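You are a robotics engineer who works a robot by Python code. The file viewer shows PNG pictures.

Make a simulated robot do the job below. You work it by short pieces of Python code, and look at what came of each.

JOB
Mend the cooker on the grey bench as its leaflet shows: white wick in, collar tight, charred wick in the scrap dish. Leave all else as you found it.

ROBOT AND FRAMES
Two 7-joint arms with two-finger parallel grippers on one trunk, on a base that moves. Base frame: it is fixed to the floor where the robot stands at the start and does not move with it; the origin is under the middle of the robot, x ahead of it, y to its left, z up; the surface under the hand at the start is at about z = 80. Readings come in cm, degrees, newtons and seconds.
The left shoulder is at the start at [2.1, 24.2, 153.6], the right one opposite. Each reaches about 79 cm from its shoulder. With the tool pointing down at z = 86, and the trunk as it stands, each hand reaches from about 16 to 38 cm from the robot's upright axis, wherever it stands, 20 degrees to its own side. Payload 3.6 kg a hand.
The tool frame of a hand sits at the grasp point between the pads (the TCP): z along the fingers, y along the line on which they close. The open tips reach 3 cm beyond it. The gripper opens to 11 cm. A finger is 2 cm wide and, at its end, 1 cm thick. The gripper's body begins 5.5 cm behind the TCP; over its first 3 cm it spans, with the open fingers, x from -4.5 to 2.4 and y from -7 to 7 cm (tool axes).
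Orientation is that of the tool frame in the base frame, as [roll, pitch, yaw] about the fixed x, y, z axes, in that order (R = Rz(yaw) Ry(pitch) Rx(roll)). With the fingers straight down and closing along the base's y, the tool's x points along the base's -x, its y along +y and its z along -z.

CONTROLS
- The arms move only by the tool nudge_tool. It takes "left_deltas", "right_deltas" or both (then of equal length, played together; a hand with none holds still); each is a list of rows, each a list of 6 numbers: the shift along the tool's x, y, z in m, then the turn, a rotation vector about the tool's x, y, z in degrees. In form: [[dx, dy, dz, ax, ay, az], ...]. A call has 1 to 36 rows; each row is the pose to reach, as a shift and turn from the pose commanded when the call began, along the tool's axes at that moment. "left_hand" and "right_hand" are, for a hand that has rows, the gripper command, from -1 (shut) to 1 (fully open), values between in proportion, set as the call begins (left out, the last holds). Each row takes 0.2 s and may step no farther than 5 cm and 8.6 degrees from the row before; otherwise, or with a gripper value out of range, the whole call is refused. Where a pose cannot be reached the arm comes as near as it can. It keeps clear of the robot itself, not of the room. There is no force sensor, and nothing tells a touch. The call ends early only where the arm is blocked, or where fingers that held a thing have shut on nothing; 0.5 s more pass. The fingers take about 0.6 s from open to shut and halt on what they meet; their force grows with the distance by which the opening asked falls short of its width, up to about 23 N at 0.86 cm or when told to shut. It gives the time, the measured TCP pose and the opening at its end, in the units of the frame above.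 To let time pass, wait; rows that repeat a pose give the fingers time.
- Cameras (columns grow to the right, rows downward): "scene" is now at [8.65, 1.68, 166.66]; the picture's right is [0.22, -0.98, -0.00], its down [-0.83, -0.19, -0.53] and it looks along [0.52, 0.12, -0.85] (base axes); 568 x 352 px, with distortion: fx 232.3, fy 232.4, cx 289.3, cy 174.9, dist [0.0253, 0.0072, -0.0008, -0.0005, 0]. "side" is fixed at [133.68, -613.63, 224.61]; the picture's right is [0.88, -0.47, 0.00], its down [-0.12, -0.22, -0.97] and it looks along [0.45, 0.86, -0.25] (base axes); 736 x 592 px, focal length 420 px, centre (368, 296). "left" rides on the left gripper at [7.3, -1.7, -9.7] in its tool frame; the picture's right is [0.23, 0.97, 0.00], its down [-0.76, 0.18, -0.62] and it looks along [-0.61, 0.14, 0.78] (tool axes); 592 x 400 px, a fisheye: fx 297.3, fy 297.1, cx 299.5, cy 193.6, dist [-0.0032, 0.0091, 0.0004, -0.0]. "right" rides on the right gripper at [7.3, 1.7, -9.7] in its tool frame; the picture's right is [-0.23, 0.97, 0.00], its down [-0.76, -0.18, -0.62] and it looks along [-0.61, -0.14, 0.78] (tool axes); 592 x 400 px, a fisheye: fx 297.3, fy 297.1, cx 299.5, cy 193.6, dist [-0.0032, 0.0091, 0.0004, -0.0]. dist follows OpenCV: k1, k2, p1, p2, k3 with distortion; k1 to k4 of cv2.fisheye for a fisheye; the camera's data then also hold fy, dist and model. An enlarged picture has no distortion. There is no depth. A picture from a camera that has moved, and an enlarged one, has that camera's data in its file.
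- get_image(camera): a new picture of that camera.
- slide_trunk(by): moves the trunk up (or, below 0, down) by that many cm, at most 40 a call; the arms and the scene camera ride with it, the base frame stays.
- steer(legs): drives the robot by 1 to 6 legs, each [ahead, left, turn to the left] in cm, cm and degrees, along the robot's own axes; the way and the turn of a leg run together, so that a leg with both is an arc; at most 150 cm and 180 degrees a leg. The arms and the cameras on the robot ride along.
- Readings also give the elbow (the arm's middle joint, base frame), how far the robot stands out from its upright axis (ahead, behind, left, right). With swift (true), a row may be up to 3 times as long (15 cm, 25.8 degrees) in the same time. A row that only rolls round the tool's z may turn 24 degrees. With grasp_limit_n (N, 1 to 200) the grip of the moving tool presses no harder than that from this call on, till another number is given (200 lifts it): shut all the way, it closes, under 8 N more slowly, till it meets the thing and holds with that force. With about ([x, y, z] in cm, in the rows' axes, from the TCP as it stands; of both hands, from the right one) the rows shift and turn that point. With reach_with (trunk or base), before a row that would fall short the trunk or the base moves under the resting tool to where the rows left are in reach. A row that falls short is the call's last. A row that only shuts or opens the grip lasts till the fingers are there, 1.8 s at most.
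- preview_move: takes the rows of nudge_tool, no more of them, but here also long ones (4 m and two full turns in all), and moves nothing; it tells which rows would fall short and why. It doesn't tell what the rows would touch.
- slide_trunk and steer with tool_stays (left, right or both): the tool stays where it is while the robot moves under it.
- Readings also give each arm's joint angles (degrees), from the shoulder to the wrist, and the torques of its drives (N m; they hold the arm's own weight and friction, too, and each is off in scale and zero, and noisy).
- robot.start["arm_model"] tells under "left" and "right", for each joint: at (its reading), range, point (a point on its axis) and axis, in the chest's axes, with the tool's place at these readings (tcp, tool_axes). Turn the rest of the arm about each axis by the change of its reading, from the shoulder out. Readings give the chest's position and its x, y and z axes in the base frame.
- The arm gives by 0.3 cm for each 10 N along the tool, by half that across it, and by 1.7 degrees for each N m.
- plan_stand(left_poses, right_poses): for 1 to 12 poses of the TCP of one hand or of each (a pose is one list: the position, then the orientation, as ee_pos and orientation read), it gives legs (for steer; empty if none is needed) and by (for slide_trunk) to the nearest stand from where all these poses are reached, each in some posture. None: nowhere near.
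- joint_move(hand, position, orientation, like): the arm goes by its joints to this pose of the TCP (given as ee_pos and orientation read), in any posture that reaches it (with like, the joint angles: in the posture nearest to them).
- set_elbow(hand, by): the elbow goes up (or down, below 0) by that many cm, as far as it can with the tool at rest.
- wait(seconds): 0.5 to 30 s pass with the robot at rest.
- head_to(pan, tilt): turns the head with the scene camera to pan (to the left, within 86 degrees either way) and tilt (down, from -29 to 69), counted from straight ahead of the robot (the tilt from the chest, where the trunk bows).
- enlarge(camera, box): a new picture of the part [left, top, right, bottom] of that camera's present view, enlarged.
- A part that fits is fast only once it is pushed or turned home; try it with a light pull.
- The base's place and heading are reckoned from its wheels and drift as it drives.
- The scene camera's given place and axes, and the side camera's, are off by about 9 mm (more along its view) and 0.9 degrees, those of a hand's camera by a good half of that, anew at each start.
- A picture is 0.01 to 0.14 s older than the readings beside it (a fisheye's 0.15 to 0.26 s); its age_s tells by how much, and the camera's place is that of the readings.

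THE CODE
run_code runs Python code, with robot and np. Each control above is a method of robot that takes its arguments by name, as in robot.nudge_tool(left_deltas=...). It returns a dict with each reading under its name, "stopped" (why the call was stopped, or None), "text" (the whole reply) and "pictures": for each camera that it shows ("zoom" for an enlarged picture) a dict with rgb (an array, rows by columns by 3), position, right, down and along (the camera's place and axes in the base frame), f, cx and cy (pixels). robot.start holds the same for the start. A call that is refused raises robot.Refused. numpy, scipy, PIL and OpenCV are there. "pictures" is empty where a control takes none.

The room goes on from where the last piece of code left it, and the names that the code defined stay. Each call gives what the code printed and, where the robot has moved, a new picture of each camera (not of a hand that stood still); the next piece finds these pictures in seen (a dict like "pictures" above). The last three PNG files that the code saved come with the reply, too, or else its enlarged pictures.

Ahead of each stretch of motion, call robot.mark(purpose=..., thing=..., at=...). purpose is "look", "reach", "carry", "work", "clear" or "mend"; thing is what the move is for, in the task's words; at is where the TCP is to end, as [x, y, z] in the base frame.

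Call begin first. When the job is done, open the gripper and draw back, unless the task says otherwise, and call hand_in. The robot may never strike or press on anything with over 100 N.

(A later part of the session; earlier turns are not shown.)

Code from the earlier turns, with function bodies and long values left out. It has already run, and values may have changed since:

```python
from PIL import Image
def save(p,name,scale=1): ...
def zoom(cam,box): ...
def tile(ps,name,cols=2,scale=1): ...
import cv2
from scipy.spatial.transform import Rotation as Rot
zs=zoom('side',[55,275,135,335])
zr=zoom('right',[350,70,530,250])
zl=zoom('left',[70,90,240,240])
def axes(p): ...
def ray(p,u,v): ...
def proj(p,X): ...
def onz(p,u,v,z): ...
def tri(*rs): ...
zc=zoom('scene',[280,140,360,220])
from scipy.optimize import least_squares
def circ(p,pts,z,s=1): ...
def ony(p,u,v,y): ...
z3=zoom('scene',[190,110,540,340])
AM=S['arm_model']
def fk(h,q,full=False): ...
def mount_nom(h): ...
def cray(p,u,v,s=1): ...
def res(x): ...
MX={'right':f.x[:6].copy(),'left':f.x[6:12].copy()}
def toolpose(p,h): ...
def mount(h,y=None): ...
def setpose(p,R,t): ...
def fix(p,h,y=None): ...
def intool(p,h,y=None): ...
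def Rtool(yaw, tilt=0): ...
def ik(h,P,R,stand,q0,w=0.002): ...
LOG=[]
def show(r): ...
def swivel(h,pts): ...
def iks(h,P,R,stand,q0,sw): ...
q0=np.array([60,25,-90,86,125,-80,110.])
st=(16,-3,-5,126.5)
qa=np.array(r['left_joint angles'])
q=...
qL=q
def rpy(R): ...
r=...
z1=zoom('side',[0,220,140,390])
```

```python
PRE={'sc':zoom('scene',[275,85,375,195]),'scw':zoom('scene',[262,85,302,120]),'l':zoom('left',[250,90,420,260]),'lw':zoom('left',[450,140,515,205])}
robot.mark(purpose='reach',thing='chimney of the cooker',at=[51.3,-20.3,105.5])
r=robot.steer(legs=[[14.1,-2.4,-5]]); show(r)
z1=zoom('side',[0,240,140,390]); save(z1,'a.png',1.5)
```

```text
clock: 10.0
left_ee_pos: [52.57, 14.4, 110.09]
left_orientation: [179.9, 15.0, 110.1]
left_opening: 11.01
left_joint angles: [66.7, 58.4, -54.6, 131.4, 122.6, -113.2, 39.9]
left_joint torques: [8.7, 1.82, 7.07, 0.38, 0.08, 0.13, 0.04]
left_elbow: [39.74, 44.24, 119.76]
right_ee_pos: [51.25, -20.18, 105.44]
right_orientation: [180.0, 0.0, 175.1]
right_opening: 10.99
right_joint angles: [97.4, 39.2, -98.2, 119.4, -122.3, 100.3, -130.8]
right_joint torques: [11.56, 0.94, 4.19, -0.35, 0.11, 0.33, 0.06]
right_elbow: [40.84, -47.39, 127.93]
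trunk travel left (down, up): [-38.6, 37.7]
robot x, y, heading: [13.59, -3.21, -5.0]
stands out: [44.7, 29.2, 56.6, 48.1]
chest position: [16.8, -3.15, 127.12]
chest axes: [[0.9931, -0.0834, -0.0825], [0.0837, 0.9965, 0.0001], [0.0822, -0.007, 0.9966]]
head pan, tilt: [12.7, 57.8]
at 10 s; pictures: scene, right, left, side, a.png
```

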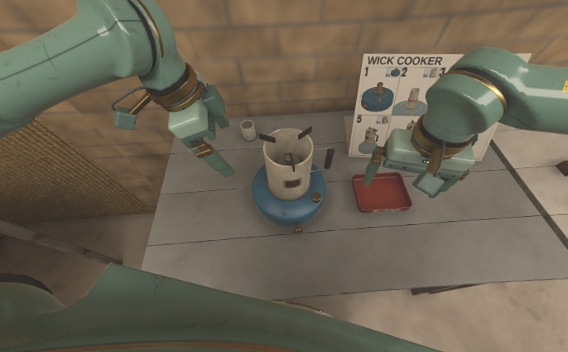

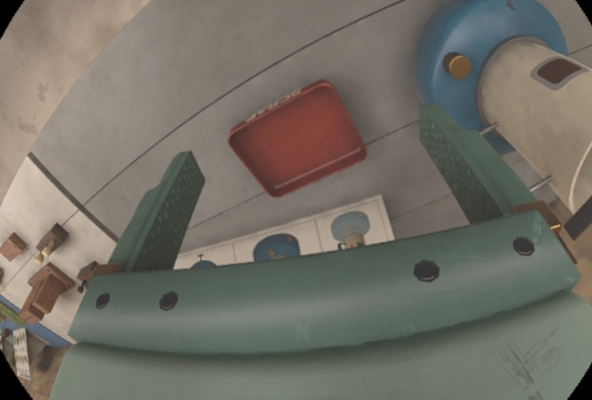

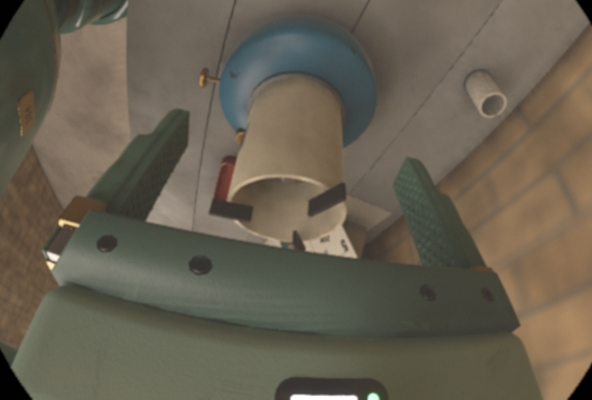

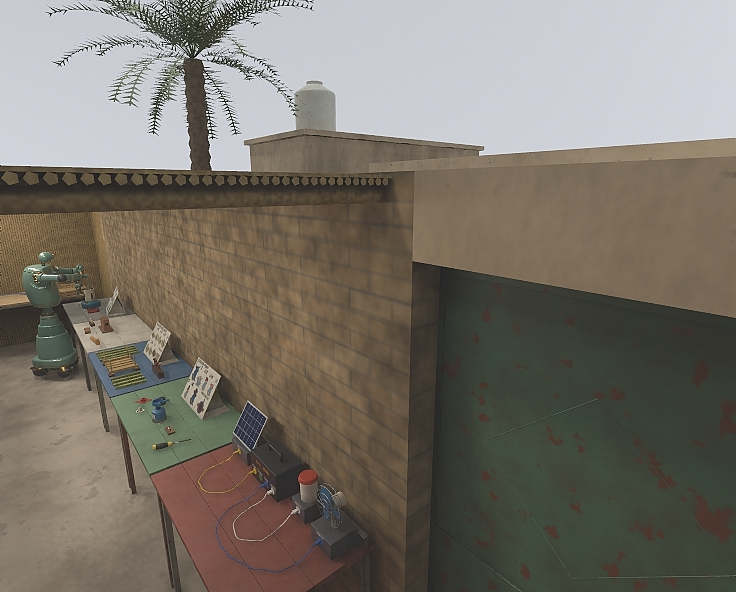

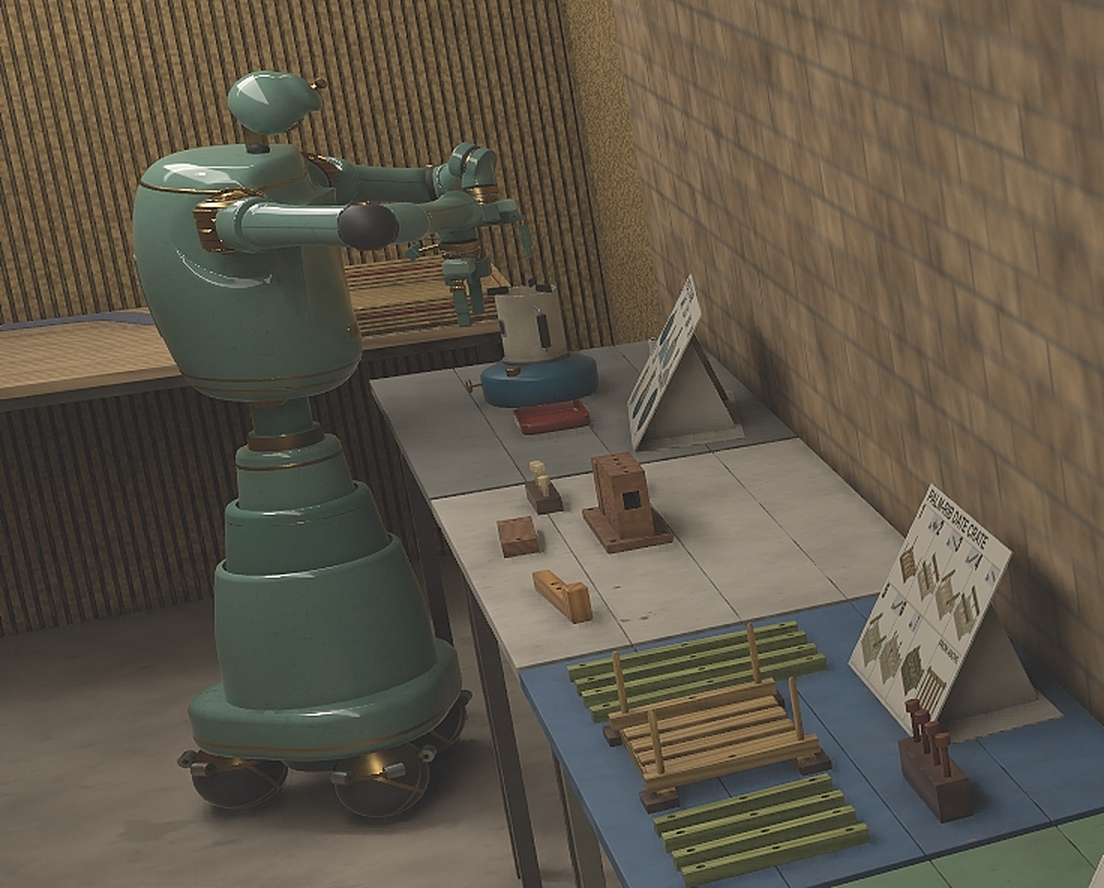

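```python
A={'s':zoom('scene',[245,120,345,182]),'s2':zoom('scene',[243,178,343,240]),'l':zoom('left',[195,100,365,270]),'l2':zoom('left',[190,5,385,200]),'r':zoom('right',[410,0,592,240]),'lw':zoom('left',[455,62,520,127]),'sw':zoom('scene',[228,116,272,144]),'sd':zoom('scene',[340,160,430,220]),'rd':zoom('right',[220,60,400,240])}
tile([A['s'],A['s2']],'a.png',1,2); tile([A['l'],A['l2']],'b.png',2,1.5); save(A['r'],'c.png',2)
print(toolpose(A['l'],'left')[0],toolpose(A['r'],'right')[0])
```

```text
[ 52.48  14.53 110.09] [ 51.34 -20.13 105.6 ]
at 10 s; pictures: a.png, b.png, c.png
```

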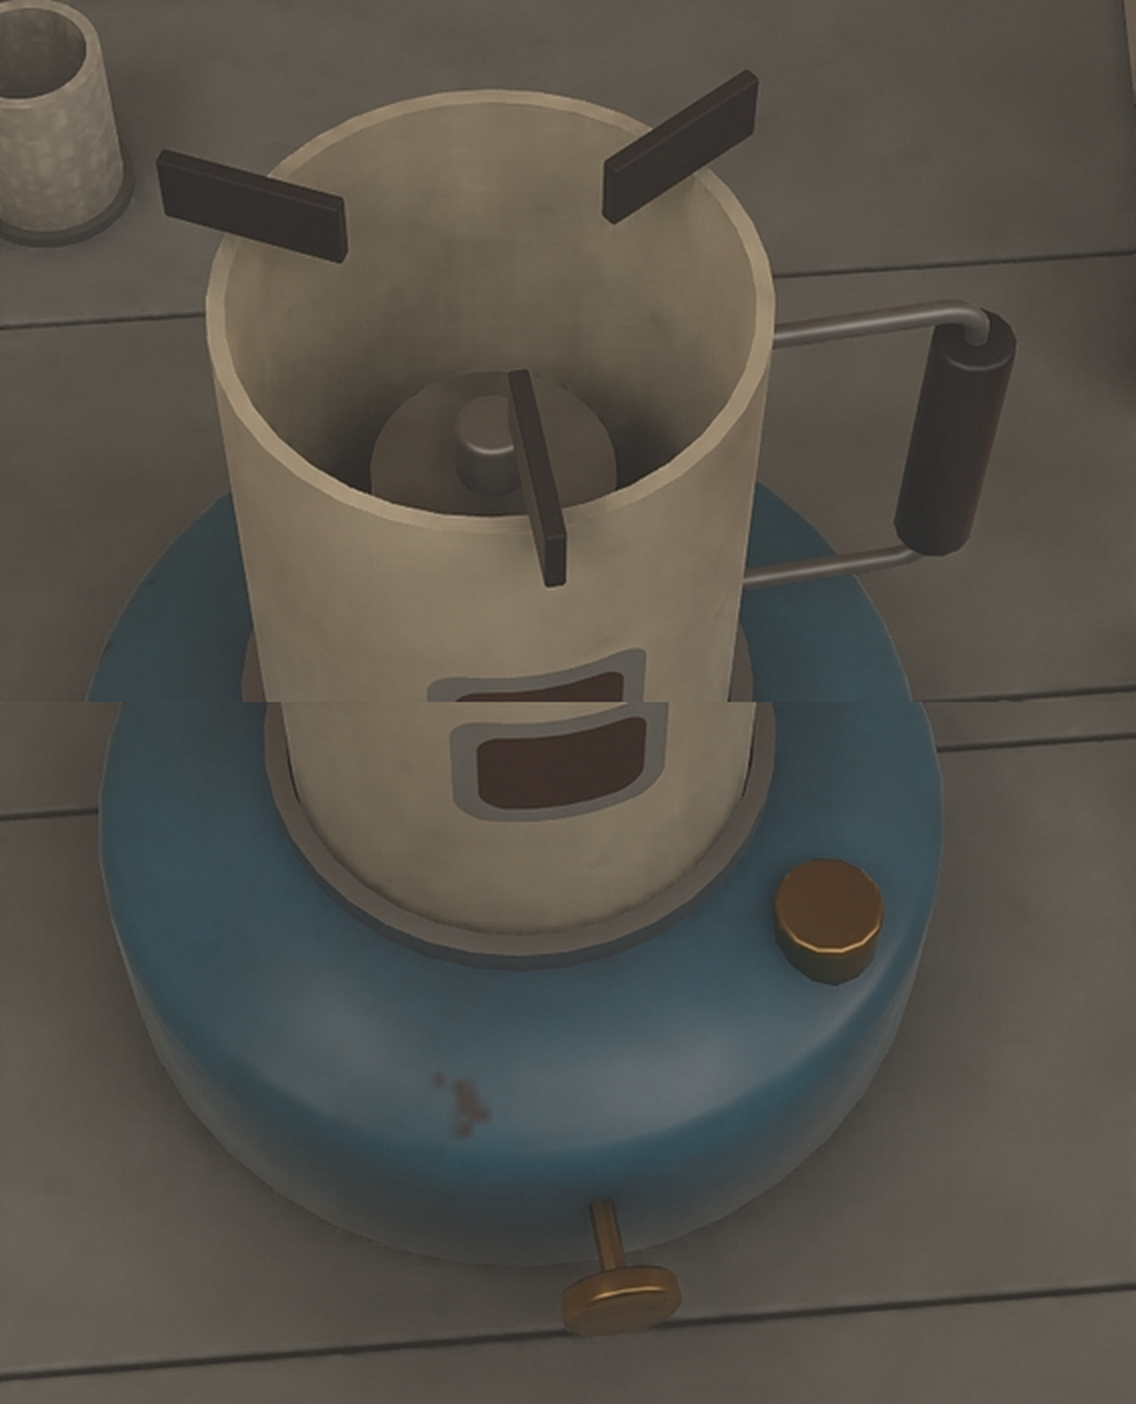

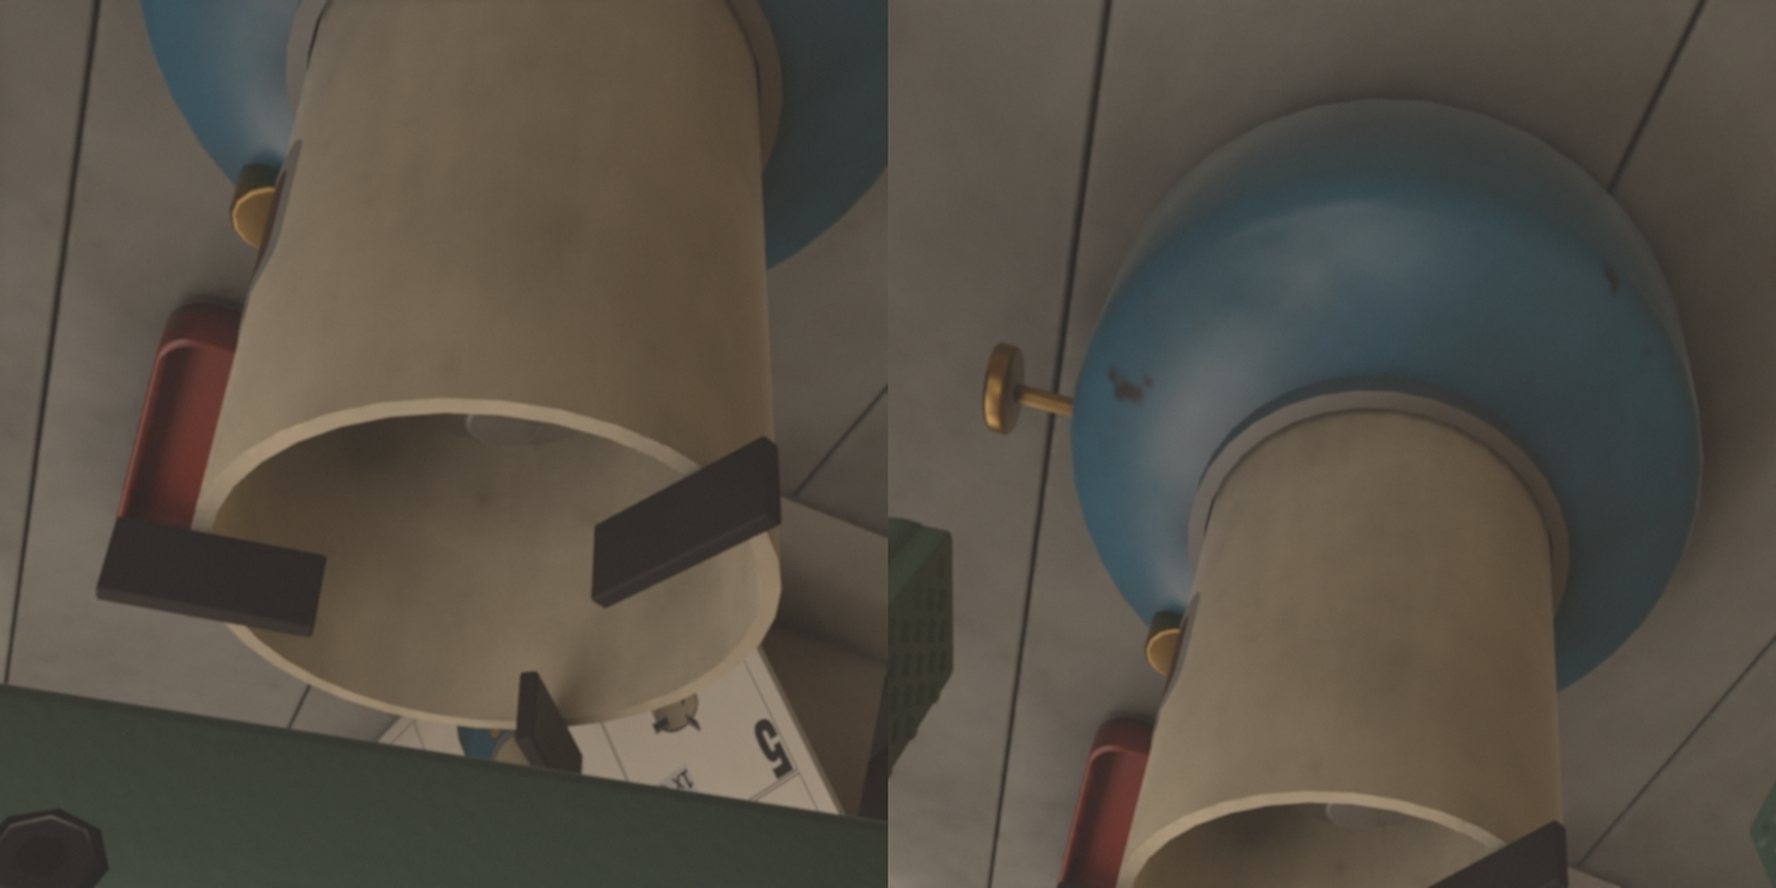

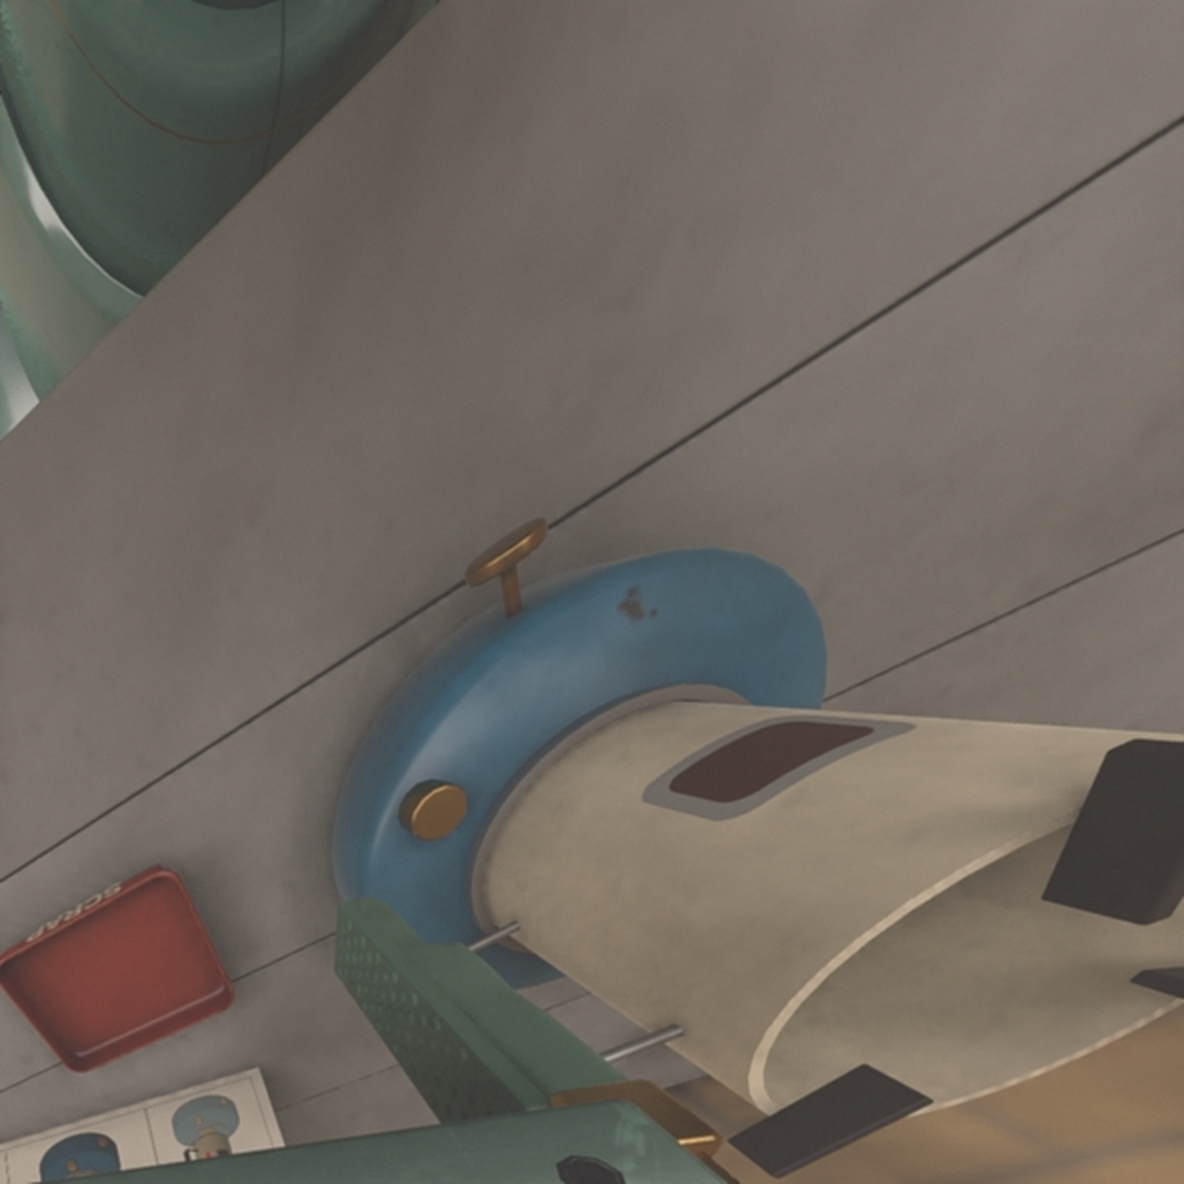

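```python
A['sfl']=zoom('scene',[195,95,255,185]);A['sfr']=zoom('scene',[350,145,420,195])
tile([A['sfl'],A['sfr'],A['sw'],A['sd']],'a.png',2,1.5); tile([A['lw'],A['rd']],'b.png',2,1.5)
```

```text
at 10 s; pictures: a.png, b.png
```

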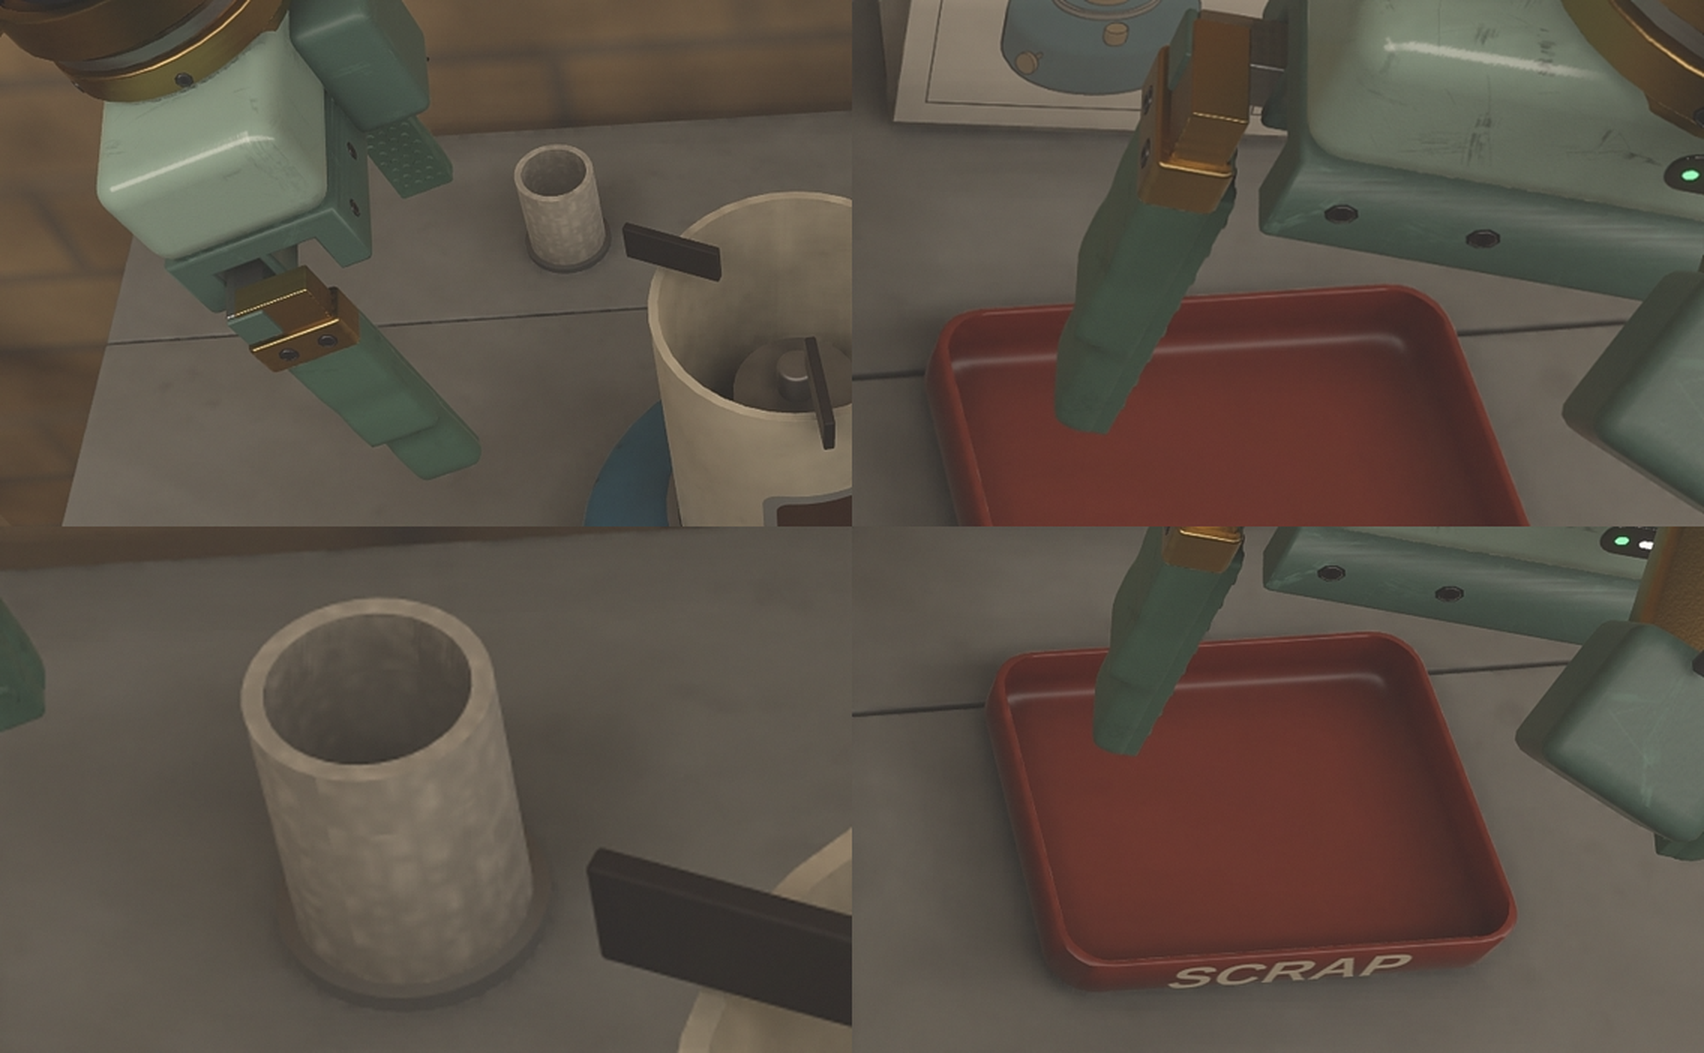

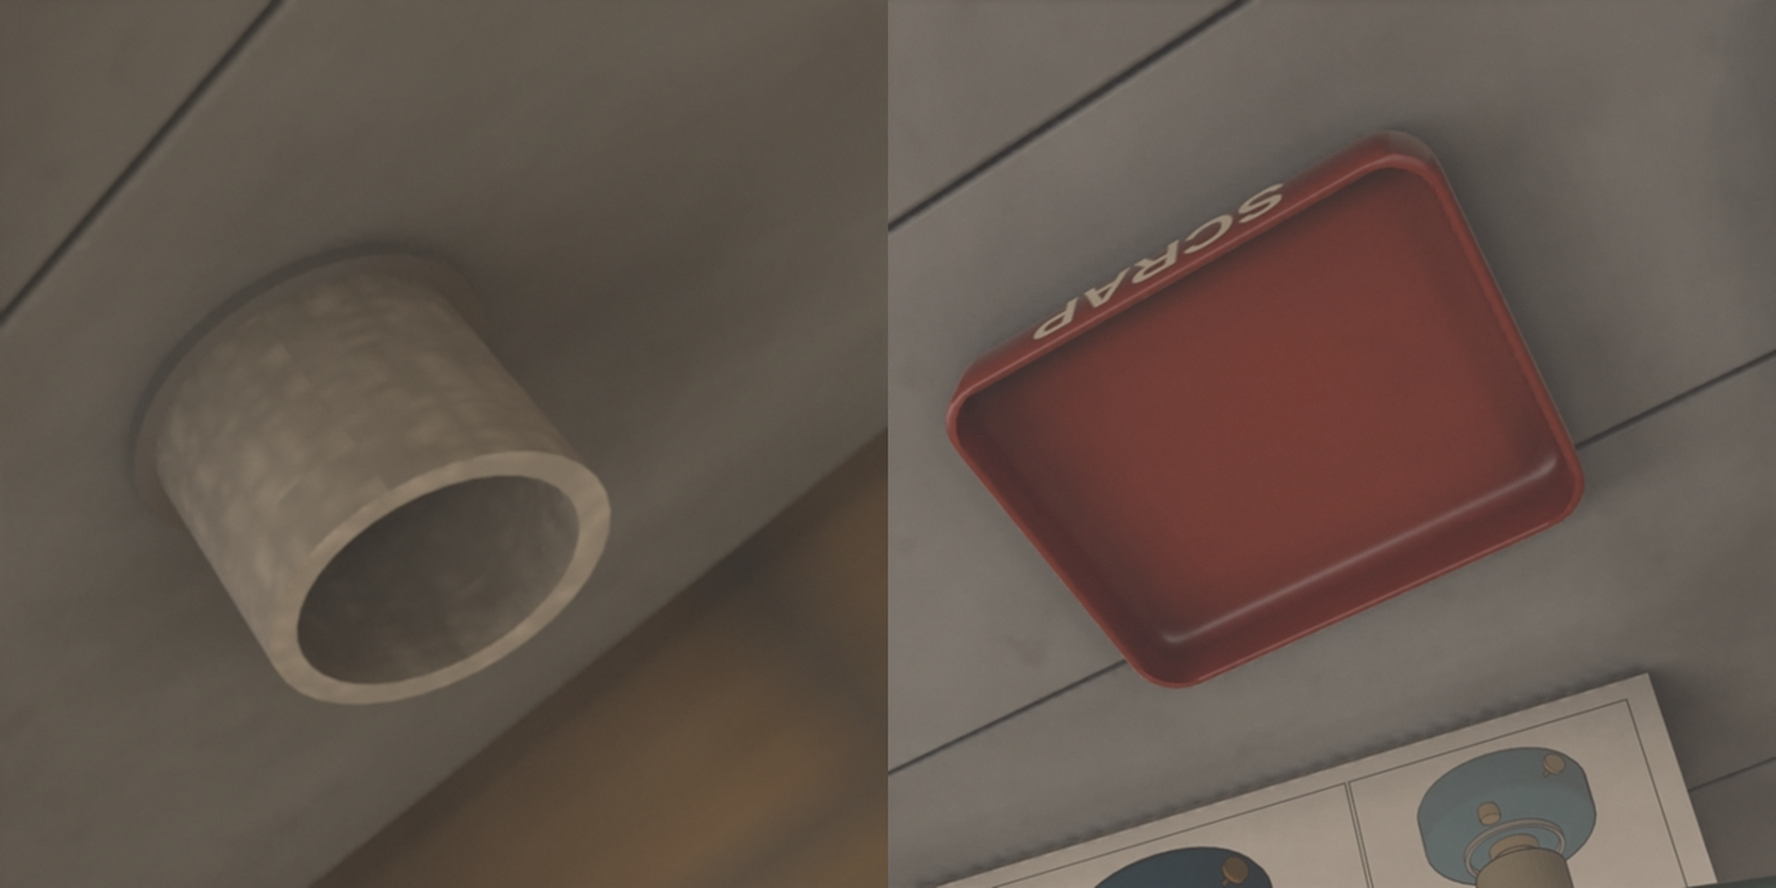

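```python
fingerres=res
def sfix(p,y=None):
    y=SX if y is None else y
    R=axes(p);return setpose(p,R@Rot.from_rotvec(y[3:],degrees=True).as_matrix(),p['position']+R@y[:3])
def rs(p,u,v,s=1): return ray(p,(u+.5)/s-.5,(v+.5)/s-.5)
camof={'s':'s','l':'left','r':'right'}
scl={'s':2,'s2':2,'r':2}
OBS={'rust':[('s2',439,378),('l2',260,381),('r',654,613)],'knob':[('s2',622,601),('l2',115,389),('r',507,551)],'cap':[('s2',829,203),('r',438,810)],
'Ao':[('s',547,535),('l',98,593)],'Ai':[('s',510,372),('l',312,628)],'Aob':[('s',546,586),('l',118,517)],
'Bo':[('s',160,155),('l',776,518)],'Bi':[('s',341,202),('l',599,602)],'Bib':[('s',342,263),('l',595,524)],
'Cit':[('s',607,163),('l',524,758),('r',932,1102)],'Cib':[('s',609,221),('l',529,672),('r',864,1065)],'Cob':[('s',753,133),('r',729,1140)],'Cot':[('s',757,78),('r',777,1176)],
'rust2':[('s',108,650),('l2',724,280)],'spr':[('s',491,424),('l',508,422)],'wick':[('sw',367,689-526),('lw',438,580)],'leaf':[('sfr',895-852,121),('rd',1648-888,674)],'leaf2':[('sfr',926-852,102),('rd',1626-888,700)],'hw':[('s',772,336),('r',682,1030)]}
def cams(x):
    return {k:(sfix(p,x[12:18]) if k[0]=='s' else fix(p,camof[k[0]],x[:6] if k[0]=='r' else x[6:12])) for k,p in A.items()}
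PL,RL=toolpose(A['l'],'left');PR,RR=toolpose(A['r'],'right')
def rs2(x,out=False):
    C=cams(np.r_[x[:12],x[15:21]]);o=list(fingerres(x[:15]))+list(x[15:18]/0.7)+list(x[18:21]/0.6)+list(x[21:27]/0.06)
    for k in C:
        if k[0]=='l': C[k]['position']=C[k]['position']+x[21:24]
        if k[0]=='r': C[k]['position']=C[k]['position']+x[24:27]
    for n,ob in OBS.items():
        rr=[rs(C[k],u,v,scl.get(k,1.5)) for k,u,v in ob];X,e=tri(*rr)
        if out: print(n,X,e)
        for a,d in rr:o+=list(np.cross(X-a,d)/0.05)
    for k,uv,X in (('sfl',(404,198),PL+x[21:24]+RL@[x[12],5.5,x[13]]),('sfl',(454,181),PL+x[21:24]+RL@[-x[12],5.5,x[13]]),('sfr',(1108-852,434),PR+x[24:27]+RR@[x[12],5.5,x[13]])):
        a,d=rs(C[k],*uv,1.5);o+=list(np.cross(X-a,d)/0.05)
        if out: print(k,np.linalg.norm(np.cross(X-a,d)))
    return np.array(o)
f=least_squares(rs2,np.r_[MX['right'],MX['left'],0.96,2.87,0,np.zeros(12)],loss='soft_l1');print(f.x,f.cost);rs2(f.x,True)
print(np.sqrt(np.diag(np.linalg.inv(f.jac.T@f.jac))))
MX={'right':f.x[:6].copy(),'left':f.x[6:12].copy()};SX=f.x[15:21].copy()
C=cams(np.r_[f.x[:12],SX])
rimS=[(206,310),(490,89),(775,300),(480,532),(268,468),(700,478),(360,115),(600,107)]
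rimL=[(480,398),(310,421),(215,478),(640,432),(780,590),(700,692),(400,718),(290,678)]
for z in (101,101.5,102): print(z,circ(C['s'],rimS,z,2),circ(C['l'],rimL,z,1.5))
ringS=[(265,45),(310,167),(410,236),(520,254),(640,230),(740,142),(775,45)]
ringL=[(301,530),(340,442),(420,399),(490,391),(580,414),(655,478),(683,555)]
for z in (87,87.5,88): print(z,circ(C['s2'],ringS,z,2),circ(C['l2'],ringL,z,1.5))
for z in (98,98.5,99,99.5): print('htop',onz(C['s'],976/2,340/2,z))
for z in (91,91.5,92): print('hbot',onz(C['s'],932/2,526/2,z))
print('dish',[onz(C['sd'],(u-852)/1.5,(v-526)/1.5,82) for u,v in ((1003,660),(1410,638),(1513,930),(1070,960))])
```

```text
[-0.64 -0.53  0.67 -0.04 -0.36 -0.5  -0.32  0.09  0.09  0.06  0.52 -0.16  0.95  3.07  0.    0.3  -1.1  -2.1   0.36 -0.57 -0.12  0.07 -0.04 -0.02
 -0.07  0.04  0.01] 26.67753125368627
rust [49.75  3.21 86.98] [0.04 0.01 0.03]
knob [46.08 -1.46 84.37] [0.08 0.03 0.06]
cap [54.71 -5.16 88.1 ] [0.09 0.09]
Ao [ 51.93   0.61 104.42] [0.02 0.02]
Ai [ 55.42   1.78 104.36] [0. 0.]
Aob [ 51.89   0.62 102.83] [0.01 0.01]
Bo [ 59.68   9.24 104.41] [0. 0.]
Bi [ 58.97   5.56 104.37] [0.04 0.04]
Bib [ 58.78   5.59 102.83] [0.02 0.02]
Cit [ 60.62   0.54 104.56] [0.12 0.13 0.1 ]
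Cib [ 60.63   0.54 102.8 ] [0.02 0.03 0.04]
Cob [ 63.28  -2.04 102.88] [0.01 0.01]
Cot [ 63.27  -2.01 104.45] [0.01 0.01]
rust2 [59.34 12.72 86.01] [0.01 0.01]
spr [58.42  2.64 98.67] [0.02 0.02]
wick [79.22 19.83 86.03] [0.02 0.02]
leaf [ 74.97 -14.84  80.47] [0.01 0.01]
leaf2 [ 75.59 -15.73  80.81] [0. 0.]
hw [ 59.83  -2.89 100.69] [0.04 0.04]
sfl 0.03546421557296226
sfl 0.04494393920082666
sfr 0.014670372708609242
[0.05 0.06 0.18 0.19 0.23 0.15 0.07 0.06 0.18 0.18 0.29 0.14 0.01 0.18 0.01 0.35 0.2  0.26 0.19 0.37 0.16 0.09 0.07 0.06 0.09 0.08 0.06]
101 [59.71  2.8   5.83  0.11] [59.57  0.08  6.17  0.04]
101.5 [59.3   2.74  5.76  0.1 ] [59.21  0.77  5.98  0.04]
102 [58.9   2.67  5.69  0.1 ] [58.86  1.45  5.8   0.04]
87 [59.18  2.75  6.27  0.04] [58.88  1.41  6.44  0.04]
87.5 [58.88  2.7   6.21  0.04] [58.7   1.75  6.33  0.04]
88 [58.58  2.65  6.15  0.03] [58.52  2.1   6.23  0.04]
htop [62.55 -7.27 98.  ]
htop [62.14 -7.22 98.5 ]
htop [61.73 -7.16 99.  ]
htop [61.32 -7.11 99.5 ]
hbot [62.52 -7.23 91.  ]
hbot [62.17 -7.19 91.5 ]
hbot [61.81 -7.15 92.  ]
dish [array([ 66.7, -16.1,  82. ]), array([ 69.63, -30.25,  82.  ]), array([ 58.59, -32.33,  82.  ]), array([ 55.52, -18.21,  82.  ])]
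at 10 s; pictures: none, as the robot has not moved
```

```python
from scipy.ndimage import gaussian_filter1d
D0=np.diag([-1.,1,-1])
def s2R(s): return Rot.from_euler('xyz',[s[5],-s[4],s[3]],degrees=True).as_matrix()@D0
def R2s(P,R,yaw=0):
    a=Rot.from_matrix(R@D0).as_euler('xyz',degrees=True)
    return np.r_[P,yaw+(a[2]-yaw+180)%360-180,-a[1],a[0]]
def meas(h,r=None,yaw=None):
    r=r or LOG[-1]
    return R2s(np.array(r[h+'_ee_pos']),Rot.from_euler('xyz',r[h+'_orientation'],degrees=True).as_matrix(),CMD[h][3] if yaw is None else yaw)
def measc(h,yaw=None):
    return R2s(*toolpose(robot.get_image(camera=h)['pictures'][h],h),CMD[h][3] if yaw is None else yaw)
CMD={h:(meas(h,yaw=0)+measc(h,0))/2 for h in ('left','right')};print(CMD)
def W(P,yaw,tilt=0,v=4.0,w=7.5,roll=0): return (np.r_[P,yaw,tilt,roll].astype(float),v,w)
def timing(h,wps,s0=None):
    Sx=[CMD[h] if s0 is None else s0];T=[0]
    for wp in wps:
        if np.isscalar(wp): Sx.append(Sx[-1]);T.append(T[-1]+wp);continue
        s,v,w=wp;d=s-Sx[-1];T.append(T[-1]+max(np.linalg.norm(d[:3])/v,np.linalg.norm(d[3:])/w,1e-3));Sx.append(s)
    return np.array(T),np.array(Sx)
def sample(T,Sx,n,sig=0.45):
    pad=2*sig;m=int(np.ceil(T[-1]+2*pad-0.3));k=max((m-2*pad),T[-1])/T[-1];pad=(m-T[-1]*k)/2
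    t=np.arange(0,m*20+1)/20
    X=np.array([np.interp(t,T*k+pad,Sx[:,i]) for i in range(6)]).T
    X=gaussian_filter1d(X,sig*20,axis=0,mode='nearest')[20::20];X[-1]=Sx[-1]
    return np.vstack([X]+[Sx[-1]]*(n-m)) if n and n>m else X
def deltas(s0,X):
    R0=s2R(s0)
    return [[float(a) for a in np.r_[R0.T@(s[:3]-s0[:3])/100,Rot.from_matrix(R0.T@s2R(s)).as_rotvec(degrees=True)]] for s in X]
def plan(**kw):
    TS={h:timing(h,w) for h,w in kw.items() if w is not None}
    n=max(len(sample(*ts,0)) for ts in TS.values())
    return {h:sample(*ts,n) for h,ts in TS.items()}
def pre(**kw):
    X=plan(**kw);print({h:len(x) for h,x in X.items()},robot.preview_move(**{h+'_deltas':deltas(CMD[h],x) for h,x in X.items()})['text'])
def brief(r,hs):
    print('t',r['clock'],'stopped',r['stopped'],'chest',r['chest position'],[l for l in r['text'].split('\n') if l.split(':')[0] not in r])
    for h in hs: print(' ',h,'cmd',CMD[h],'\n   read-cmd',meas(h,r)-CMD[h],'cam-cmd',measc(h)-CMD[h],'open',r[h+'_opening'],'\n   q',r[h+'_joint angles'],'tq',r[h+'_joint torques'],'elb',r[h+'_elbow'])
def play(X,lo=None,ro=None,**kw):
    a={h+'_deltas':deltas(CMD[h],x) for h,x in X.items()}
    if lo is not None:a['left_hand']=lo/5.5-1
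    if ro is not None:a['right_hand']=ro/5.5-1
    r=robot.nudge_tool(**a,**kw);LOG.append(r)
    for h,x in X.items():CMD[h]=np.array(x[-1]).copy()
    brief(r,X);return r
def go(left=None,right=None,**kw): return play(plan(left=left,right=right),**kw)
def grip(h,o,**kw): return play({h:[CMD[h]]},**{h[0]+'o':o},**kw)
def mark(p,t,P): robot.mark(purpose=p,thing=t,at=[round(float(a),1) for a in P[:3]])
UP=np.array([0,0,1.])
HY,HT=-75.4,-25;zt=Rtool(HY,HT)[:,2]
GH=np.array([60.9,-7.05,97.5])-zt
wp=[W(GH-6*zt,HY+5,HT+2),W(GH-3*zt,HY,HT,v=2.5),W(GH,HY,HT,v=1.5)]
pre(right=wp);print(plan(right=wp)['right'])
CH_OFF=np.array([49.,-37,0])-[58.4,2.6,0]
print(robot.preview_move(right_deltas=deltas(CMD['right'],[w[0] for w in wp]+[W(GH+13*UP,HY,HT)[0],W(GH+CH_OFF*0.5+13*UP,HY,HT)[0],W(GH+CH_OFF-7.6*UP,HY,HT)[0]]))['text'])
```

```text
{'left': array([ 52.53,  14.47, 110.09, -69.91,  15.05,   0.07]), 'right': array([ 51.3 , -20.16, 105.52,  -4.91,  -0.01,  -0.04])}
{'right': 14} every row is in reach
[[ 51.65 -19.81 105.46  -7.14  -0.8   -0.04]
 [ 52.67 -18.8  105.3  -13.6   -3.06  -0.04]
 [ 53.79 -17.69 105.12 -20.67  -5.55  -0.03]
 [ 54.9  -16.58 104.94 -27.75  -8.03  -0.03]
 [ 56.02 -15.48 104.75 -34.82 -10.51  -0.02]
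 [ 57.14 -14.37 104.57 -41.9  -13.    -0.02]
 [ 58.26 -13.26 104.39 -48.98 -15.48  -0.01]
 [ 59.38 -12.16 104.21 -56.05 -17.96  -0.01]
 [ 60.49 -11.05 104.03 -63.13 -20.45  -0.  ]
 [ 61.39  -9.96 103.5  -69.72 -22.8   -0.  ]
 [ 61.39  -8.95 101.72 -74.08 -24.47  -0.  ]
 [ 61.2   -8.22 100.08 -75.37 -24.99   0.  ]
 [ 61.06  -7.65  98.84 -75.4  -25.     0.  ]
 [ 61.01  -7.46  98.41 -75.4  -25.     0.  ]]
every row is in reach
at 10 s; pictures: scene, side
```

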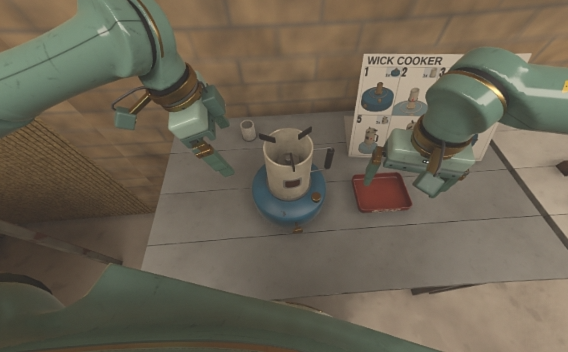

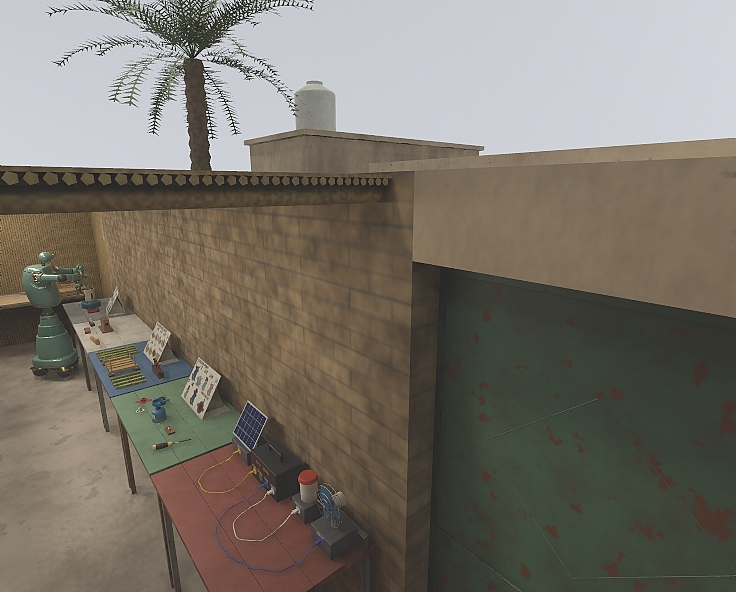

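```python
mark('reach','chimney handle of the cooker',GH)
r=go(right=wp,ro=5)
B={'r':zoom('right',[200,40,420,260]),'s':zoom('scene',[270,115,370,190])}
def overlay(p,polys,name=None,s=1.5,gain=1.3):
    im=np.clip(cv2.resize(p['rgb'],None,fx=s,fy=s,interpolation=cv2.INTER_CUBIC)*gain,0,255).astype(np.uint8)
    for P in polys:
        for u,v in proj(p,P):
            if abs(u)<1e4 and abs(v)<1e4: cv2.circle(im,(int(((u+.5)*s-.5)*16),int(((v+.5)*s-.5)*16)),20,(0,255,0),-1,cv2.LINE_AA,4)
    if name: Image.fromarray(im).save(name)
    return {'rgb':im}
def ringp(c,r,z,n=36):
    a=np.linspace(0,2*np.pi,n,endpoint=False);return np.c_[c[0]+r*np.cos(a),c[1]+r*np.sin(a),np.full(n,z)]
AX=np.array([58.4,2.6])
pl=[ringp([60.9,-7.05],0.8,100),ringp([60.9,-7.05],0.8,93.2),ringp(AX,6.13,88.4,90),ringp(AX,5.55,102.8,90)]
overlay(fix(B['r'],'right'),pl,'a.png');overlay(sfix(B['s']),pl,'b.png',2)
```

```text
t 13.2 stopped None chest [16.83, -3.22, 127.29] []
  right cmd [ 61.01  -7.46  98.41 -75.4  -25.     0.  ] 
   read-cmd [-0.14  0.05  0.    0.1   0.2  -0.2 ] cam-cmd [-0.06  0.01  0.07 -0.02  0.32 -0.37] open 4.99 
   q [74.1, 19.3, -80.3, 81.7, -116.1, 87.9, -77.3] tq [13.6, 1.28, 4.14, 1.48, 0.4, 0.19, 0.07] elb [44.79, -37.3, 116.67]
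at 13 s; pictures: scene, right, side, a.png, b.png
```

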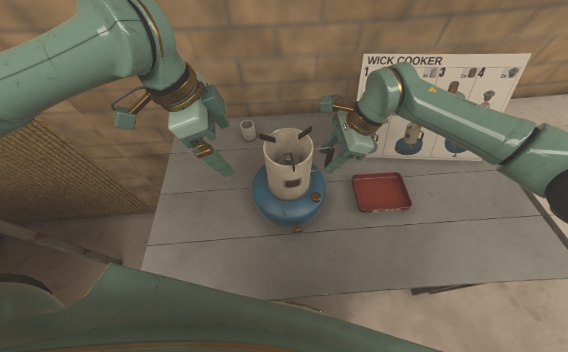

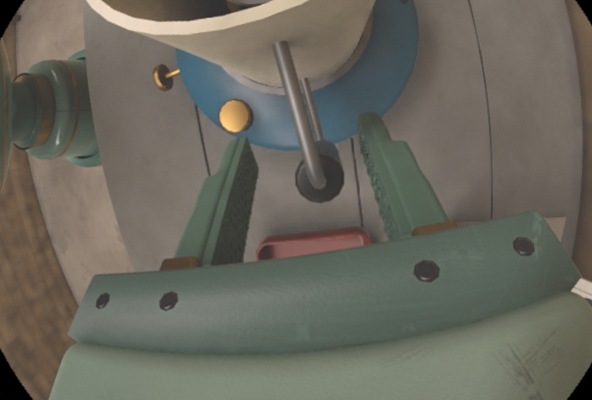

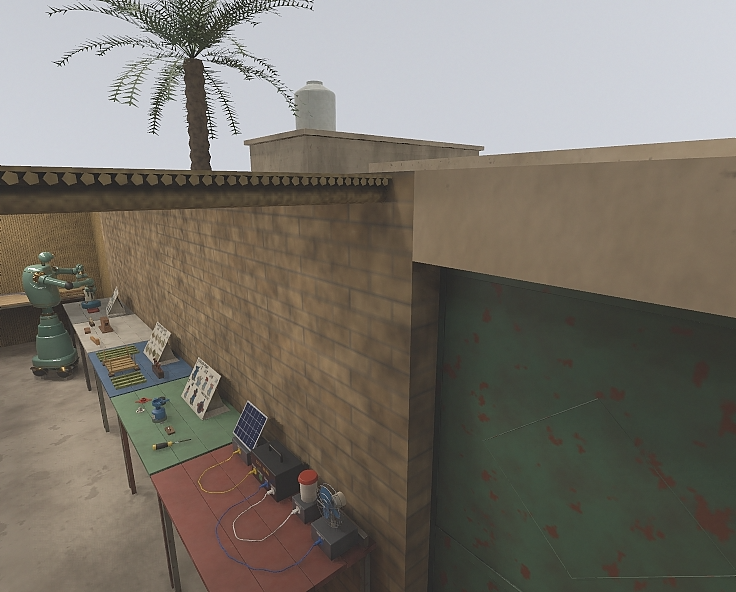

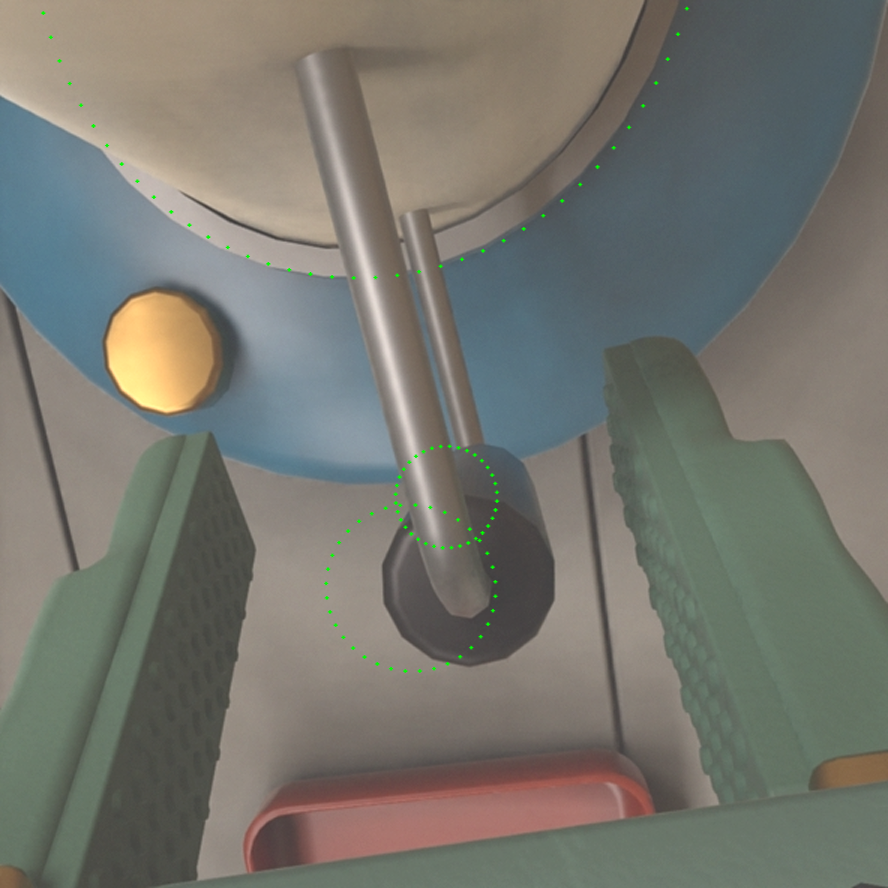

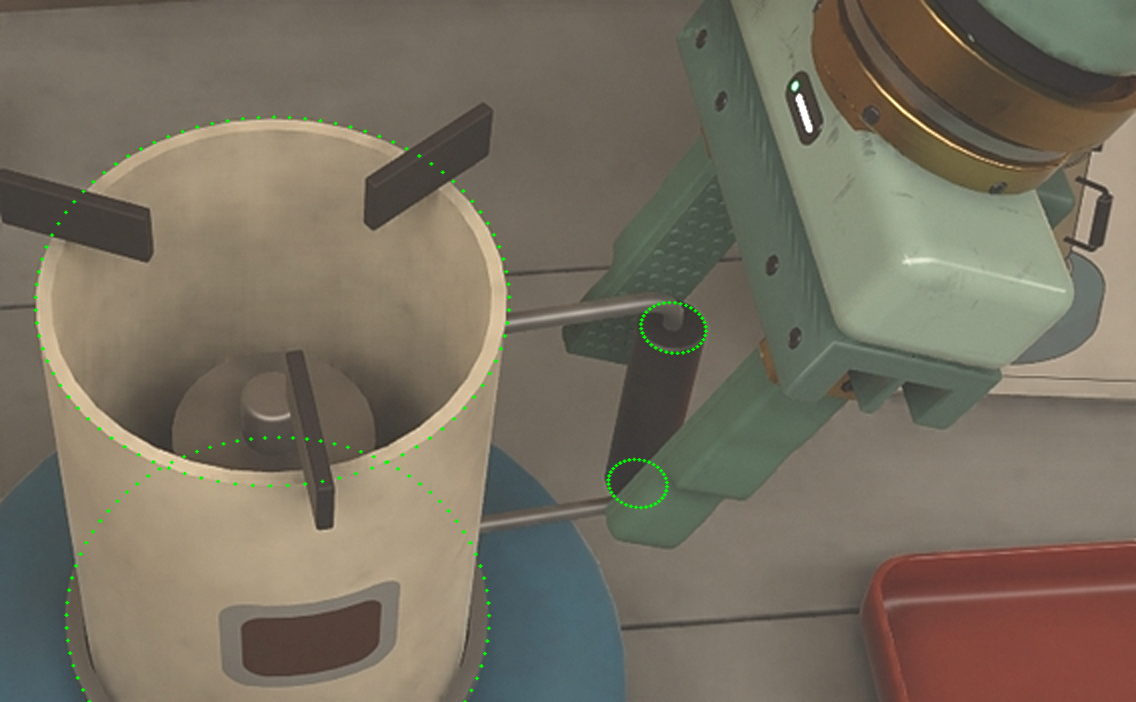

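```python
a,b=fix(B['r'],'right'),sfix(B['s'])
H,e=tri(rs(a,469,579,1.5),rs(b,673,327,2));Wl,e2=tri(rs(a,325,58,1.5),rs(b,503,324,2));print(H,e,Wl,e2,np.degrees(np.arctan2(*(H-Wl)[[1,0]])))
print('cap',tri(rs(a,163,351,1.5),rs(C['s2'],829,203,2)))
HY=float(np.degrees(np.arctan2(*(H-Wl)[[1,0]])));assert abs(HY+74)<3
zt=Rtool(HY,HT)[:,2];GH=np.r_[H[:2],97.2]-zt+[0.06,0,0]
mark('reach','chimney handle of the cooker',GH)
s1=W(GH,HY,HT)[0]
r=play({'right':[s1]});r=grip('right',0,grasp_limit_n=200)
CHG={'r':zoom('right',[200,20,420,240]),'s':zoom('scene',[243,115,353,215]),'cmd':CMD['right'].copy(),'m':measc('right')}
save(CHG['r'],'a.png',1.5);save(CHG['s'],'b.png',2)
```

```text
[61.44 -7.08 99.33] [0.04 0.04] [ 60.    -2.79 100.55] [0.08 0.08] -71.4167712327217
cap (array([54.75, -5.13, 88.21]), array([0.01, 0.01]))
t 13.8 stopped None chest [16.84, -3.22, 127.29] []
  right cmd [ 61.64  -7.48  98.11 -71.42 -25.     0.  ] 
   read-cmd [-0.35  0.   -0.09  0.02 -0.2  -0.3 ] cam-cmd [-0.13  0.09 -0.06 -0.31 -0.13 -0.37] open 4.99 
   q [74.7, 17.8, -81.0, 77.8, -114.0, 88.8, -83.9] tq [13.69, 0.48, 3.96, 1.11, 0.35, 0.17, 0.09] elb [44.84, -36.63, 117.05]
t 14.5 stopped None chest [16.84, -3.22, 127.29] []
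  right cmd [ 61.64  -7.48  98.11 -71.42 -25.     0.  ] 
   read-cmd [-0.07  0.07  0.01  0.12  0.    0.1 ] cam-cmd [-0.06  0.15 -0.05  0.04  0.04  0.13] open 1.79 
   q [74.7, 17.8, -81.0, 77.9, -114.2, 88.5, -83.8] tq [14.33, 0.21, 4.37, 1.07, 0.58, 0.23, 0.02] elb [44.84, -36.63, 117.05]
at 15 s; pictures: scene, right, side, a.png, b.png
```

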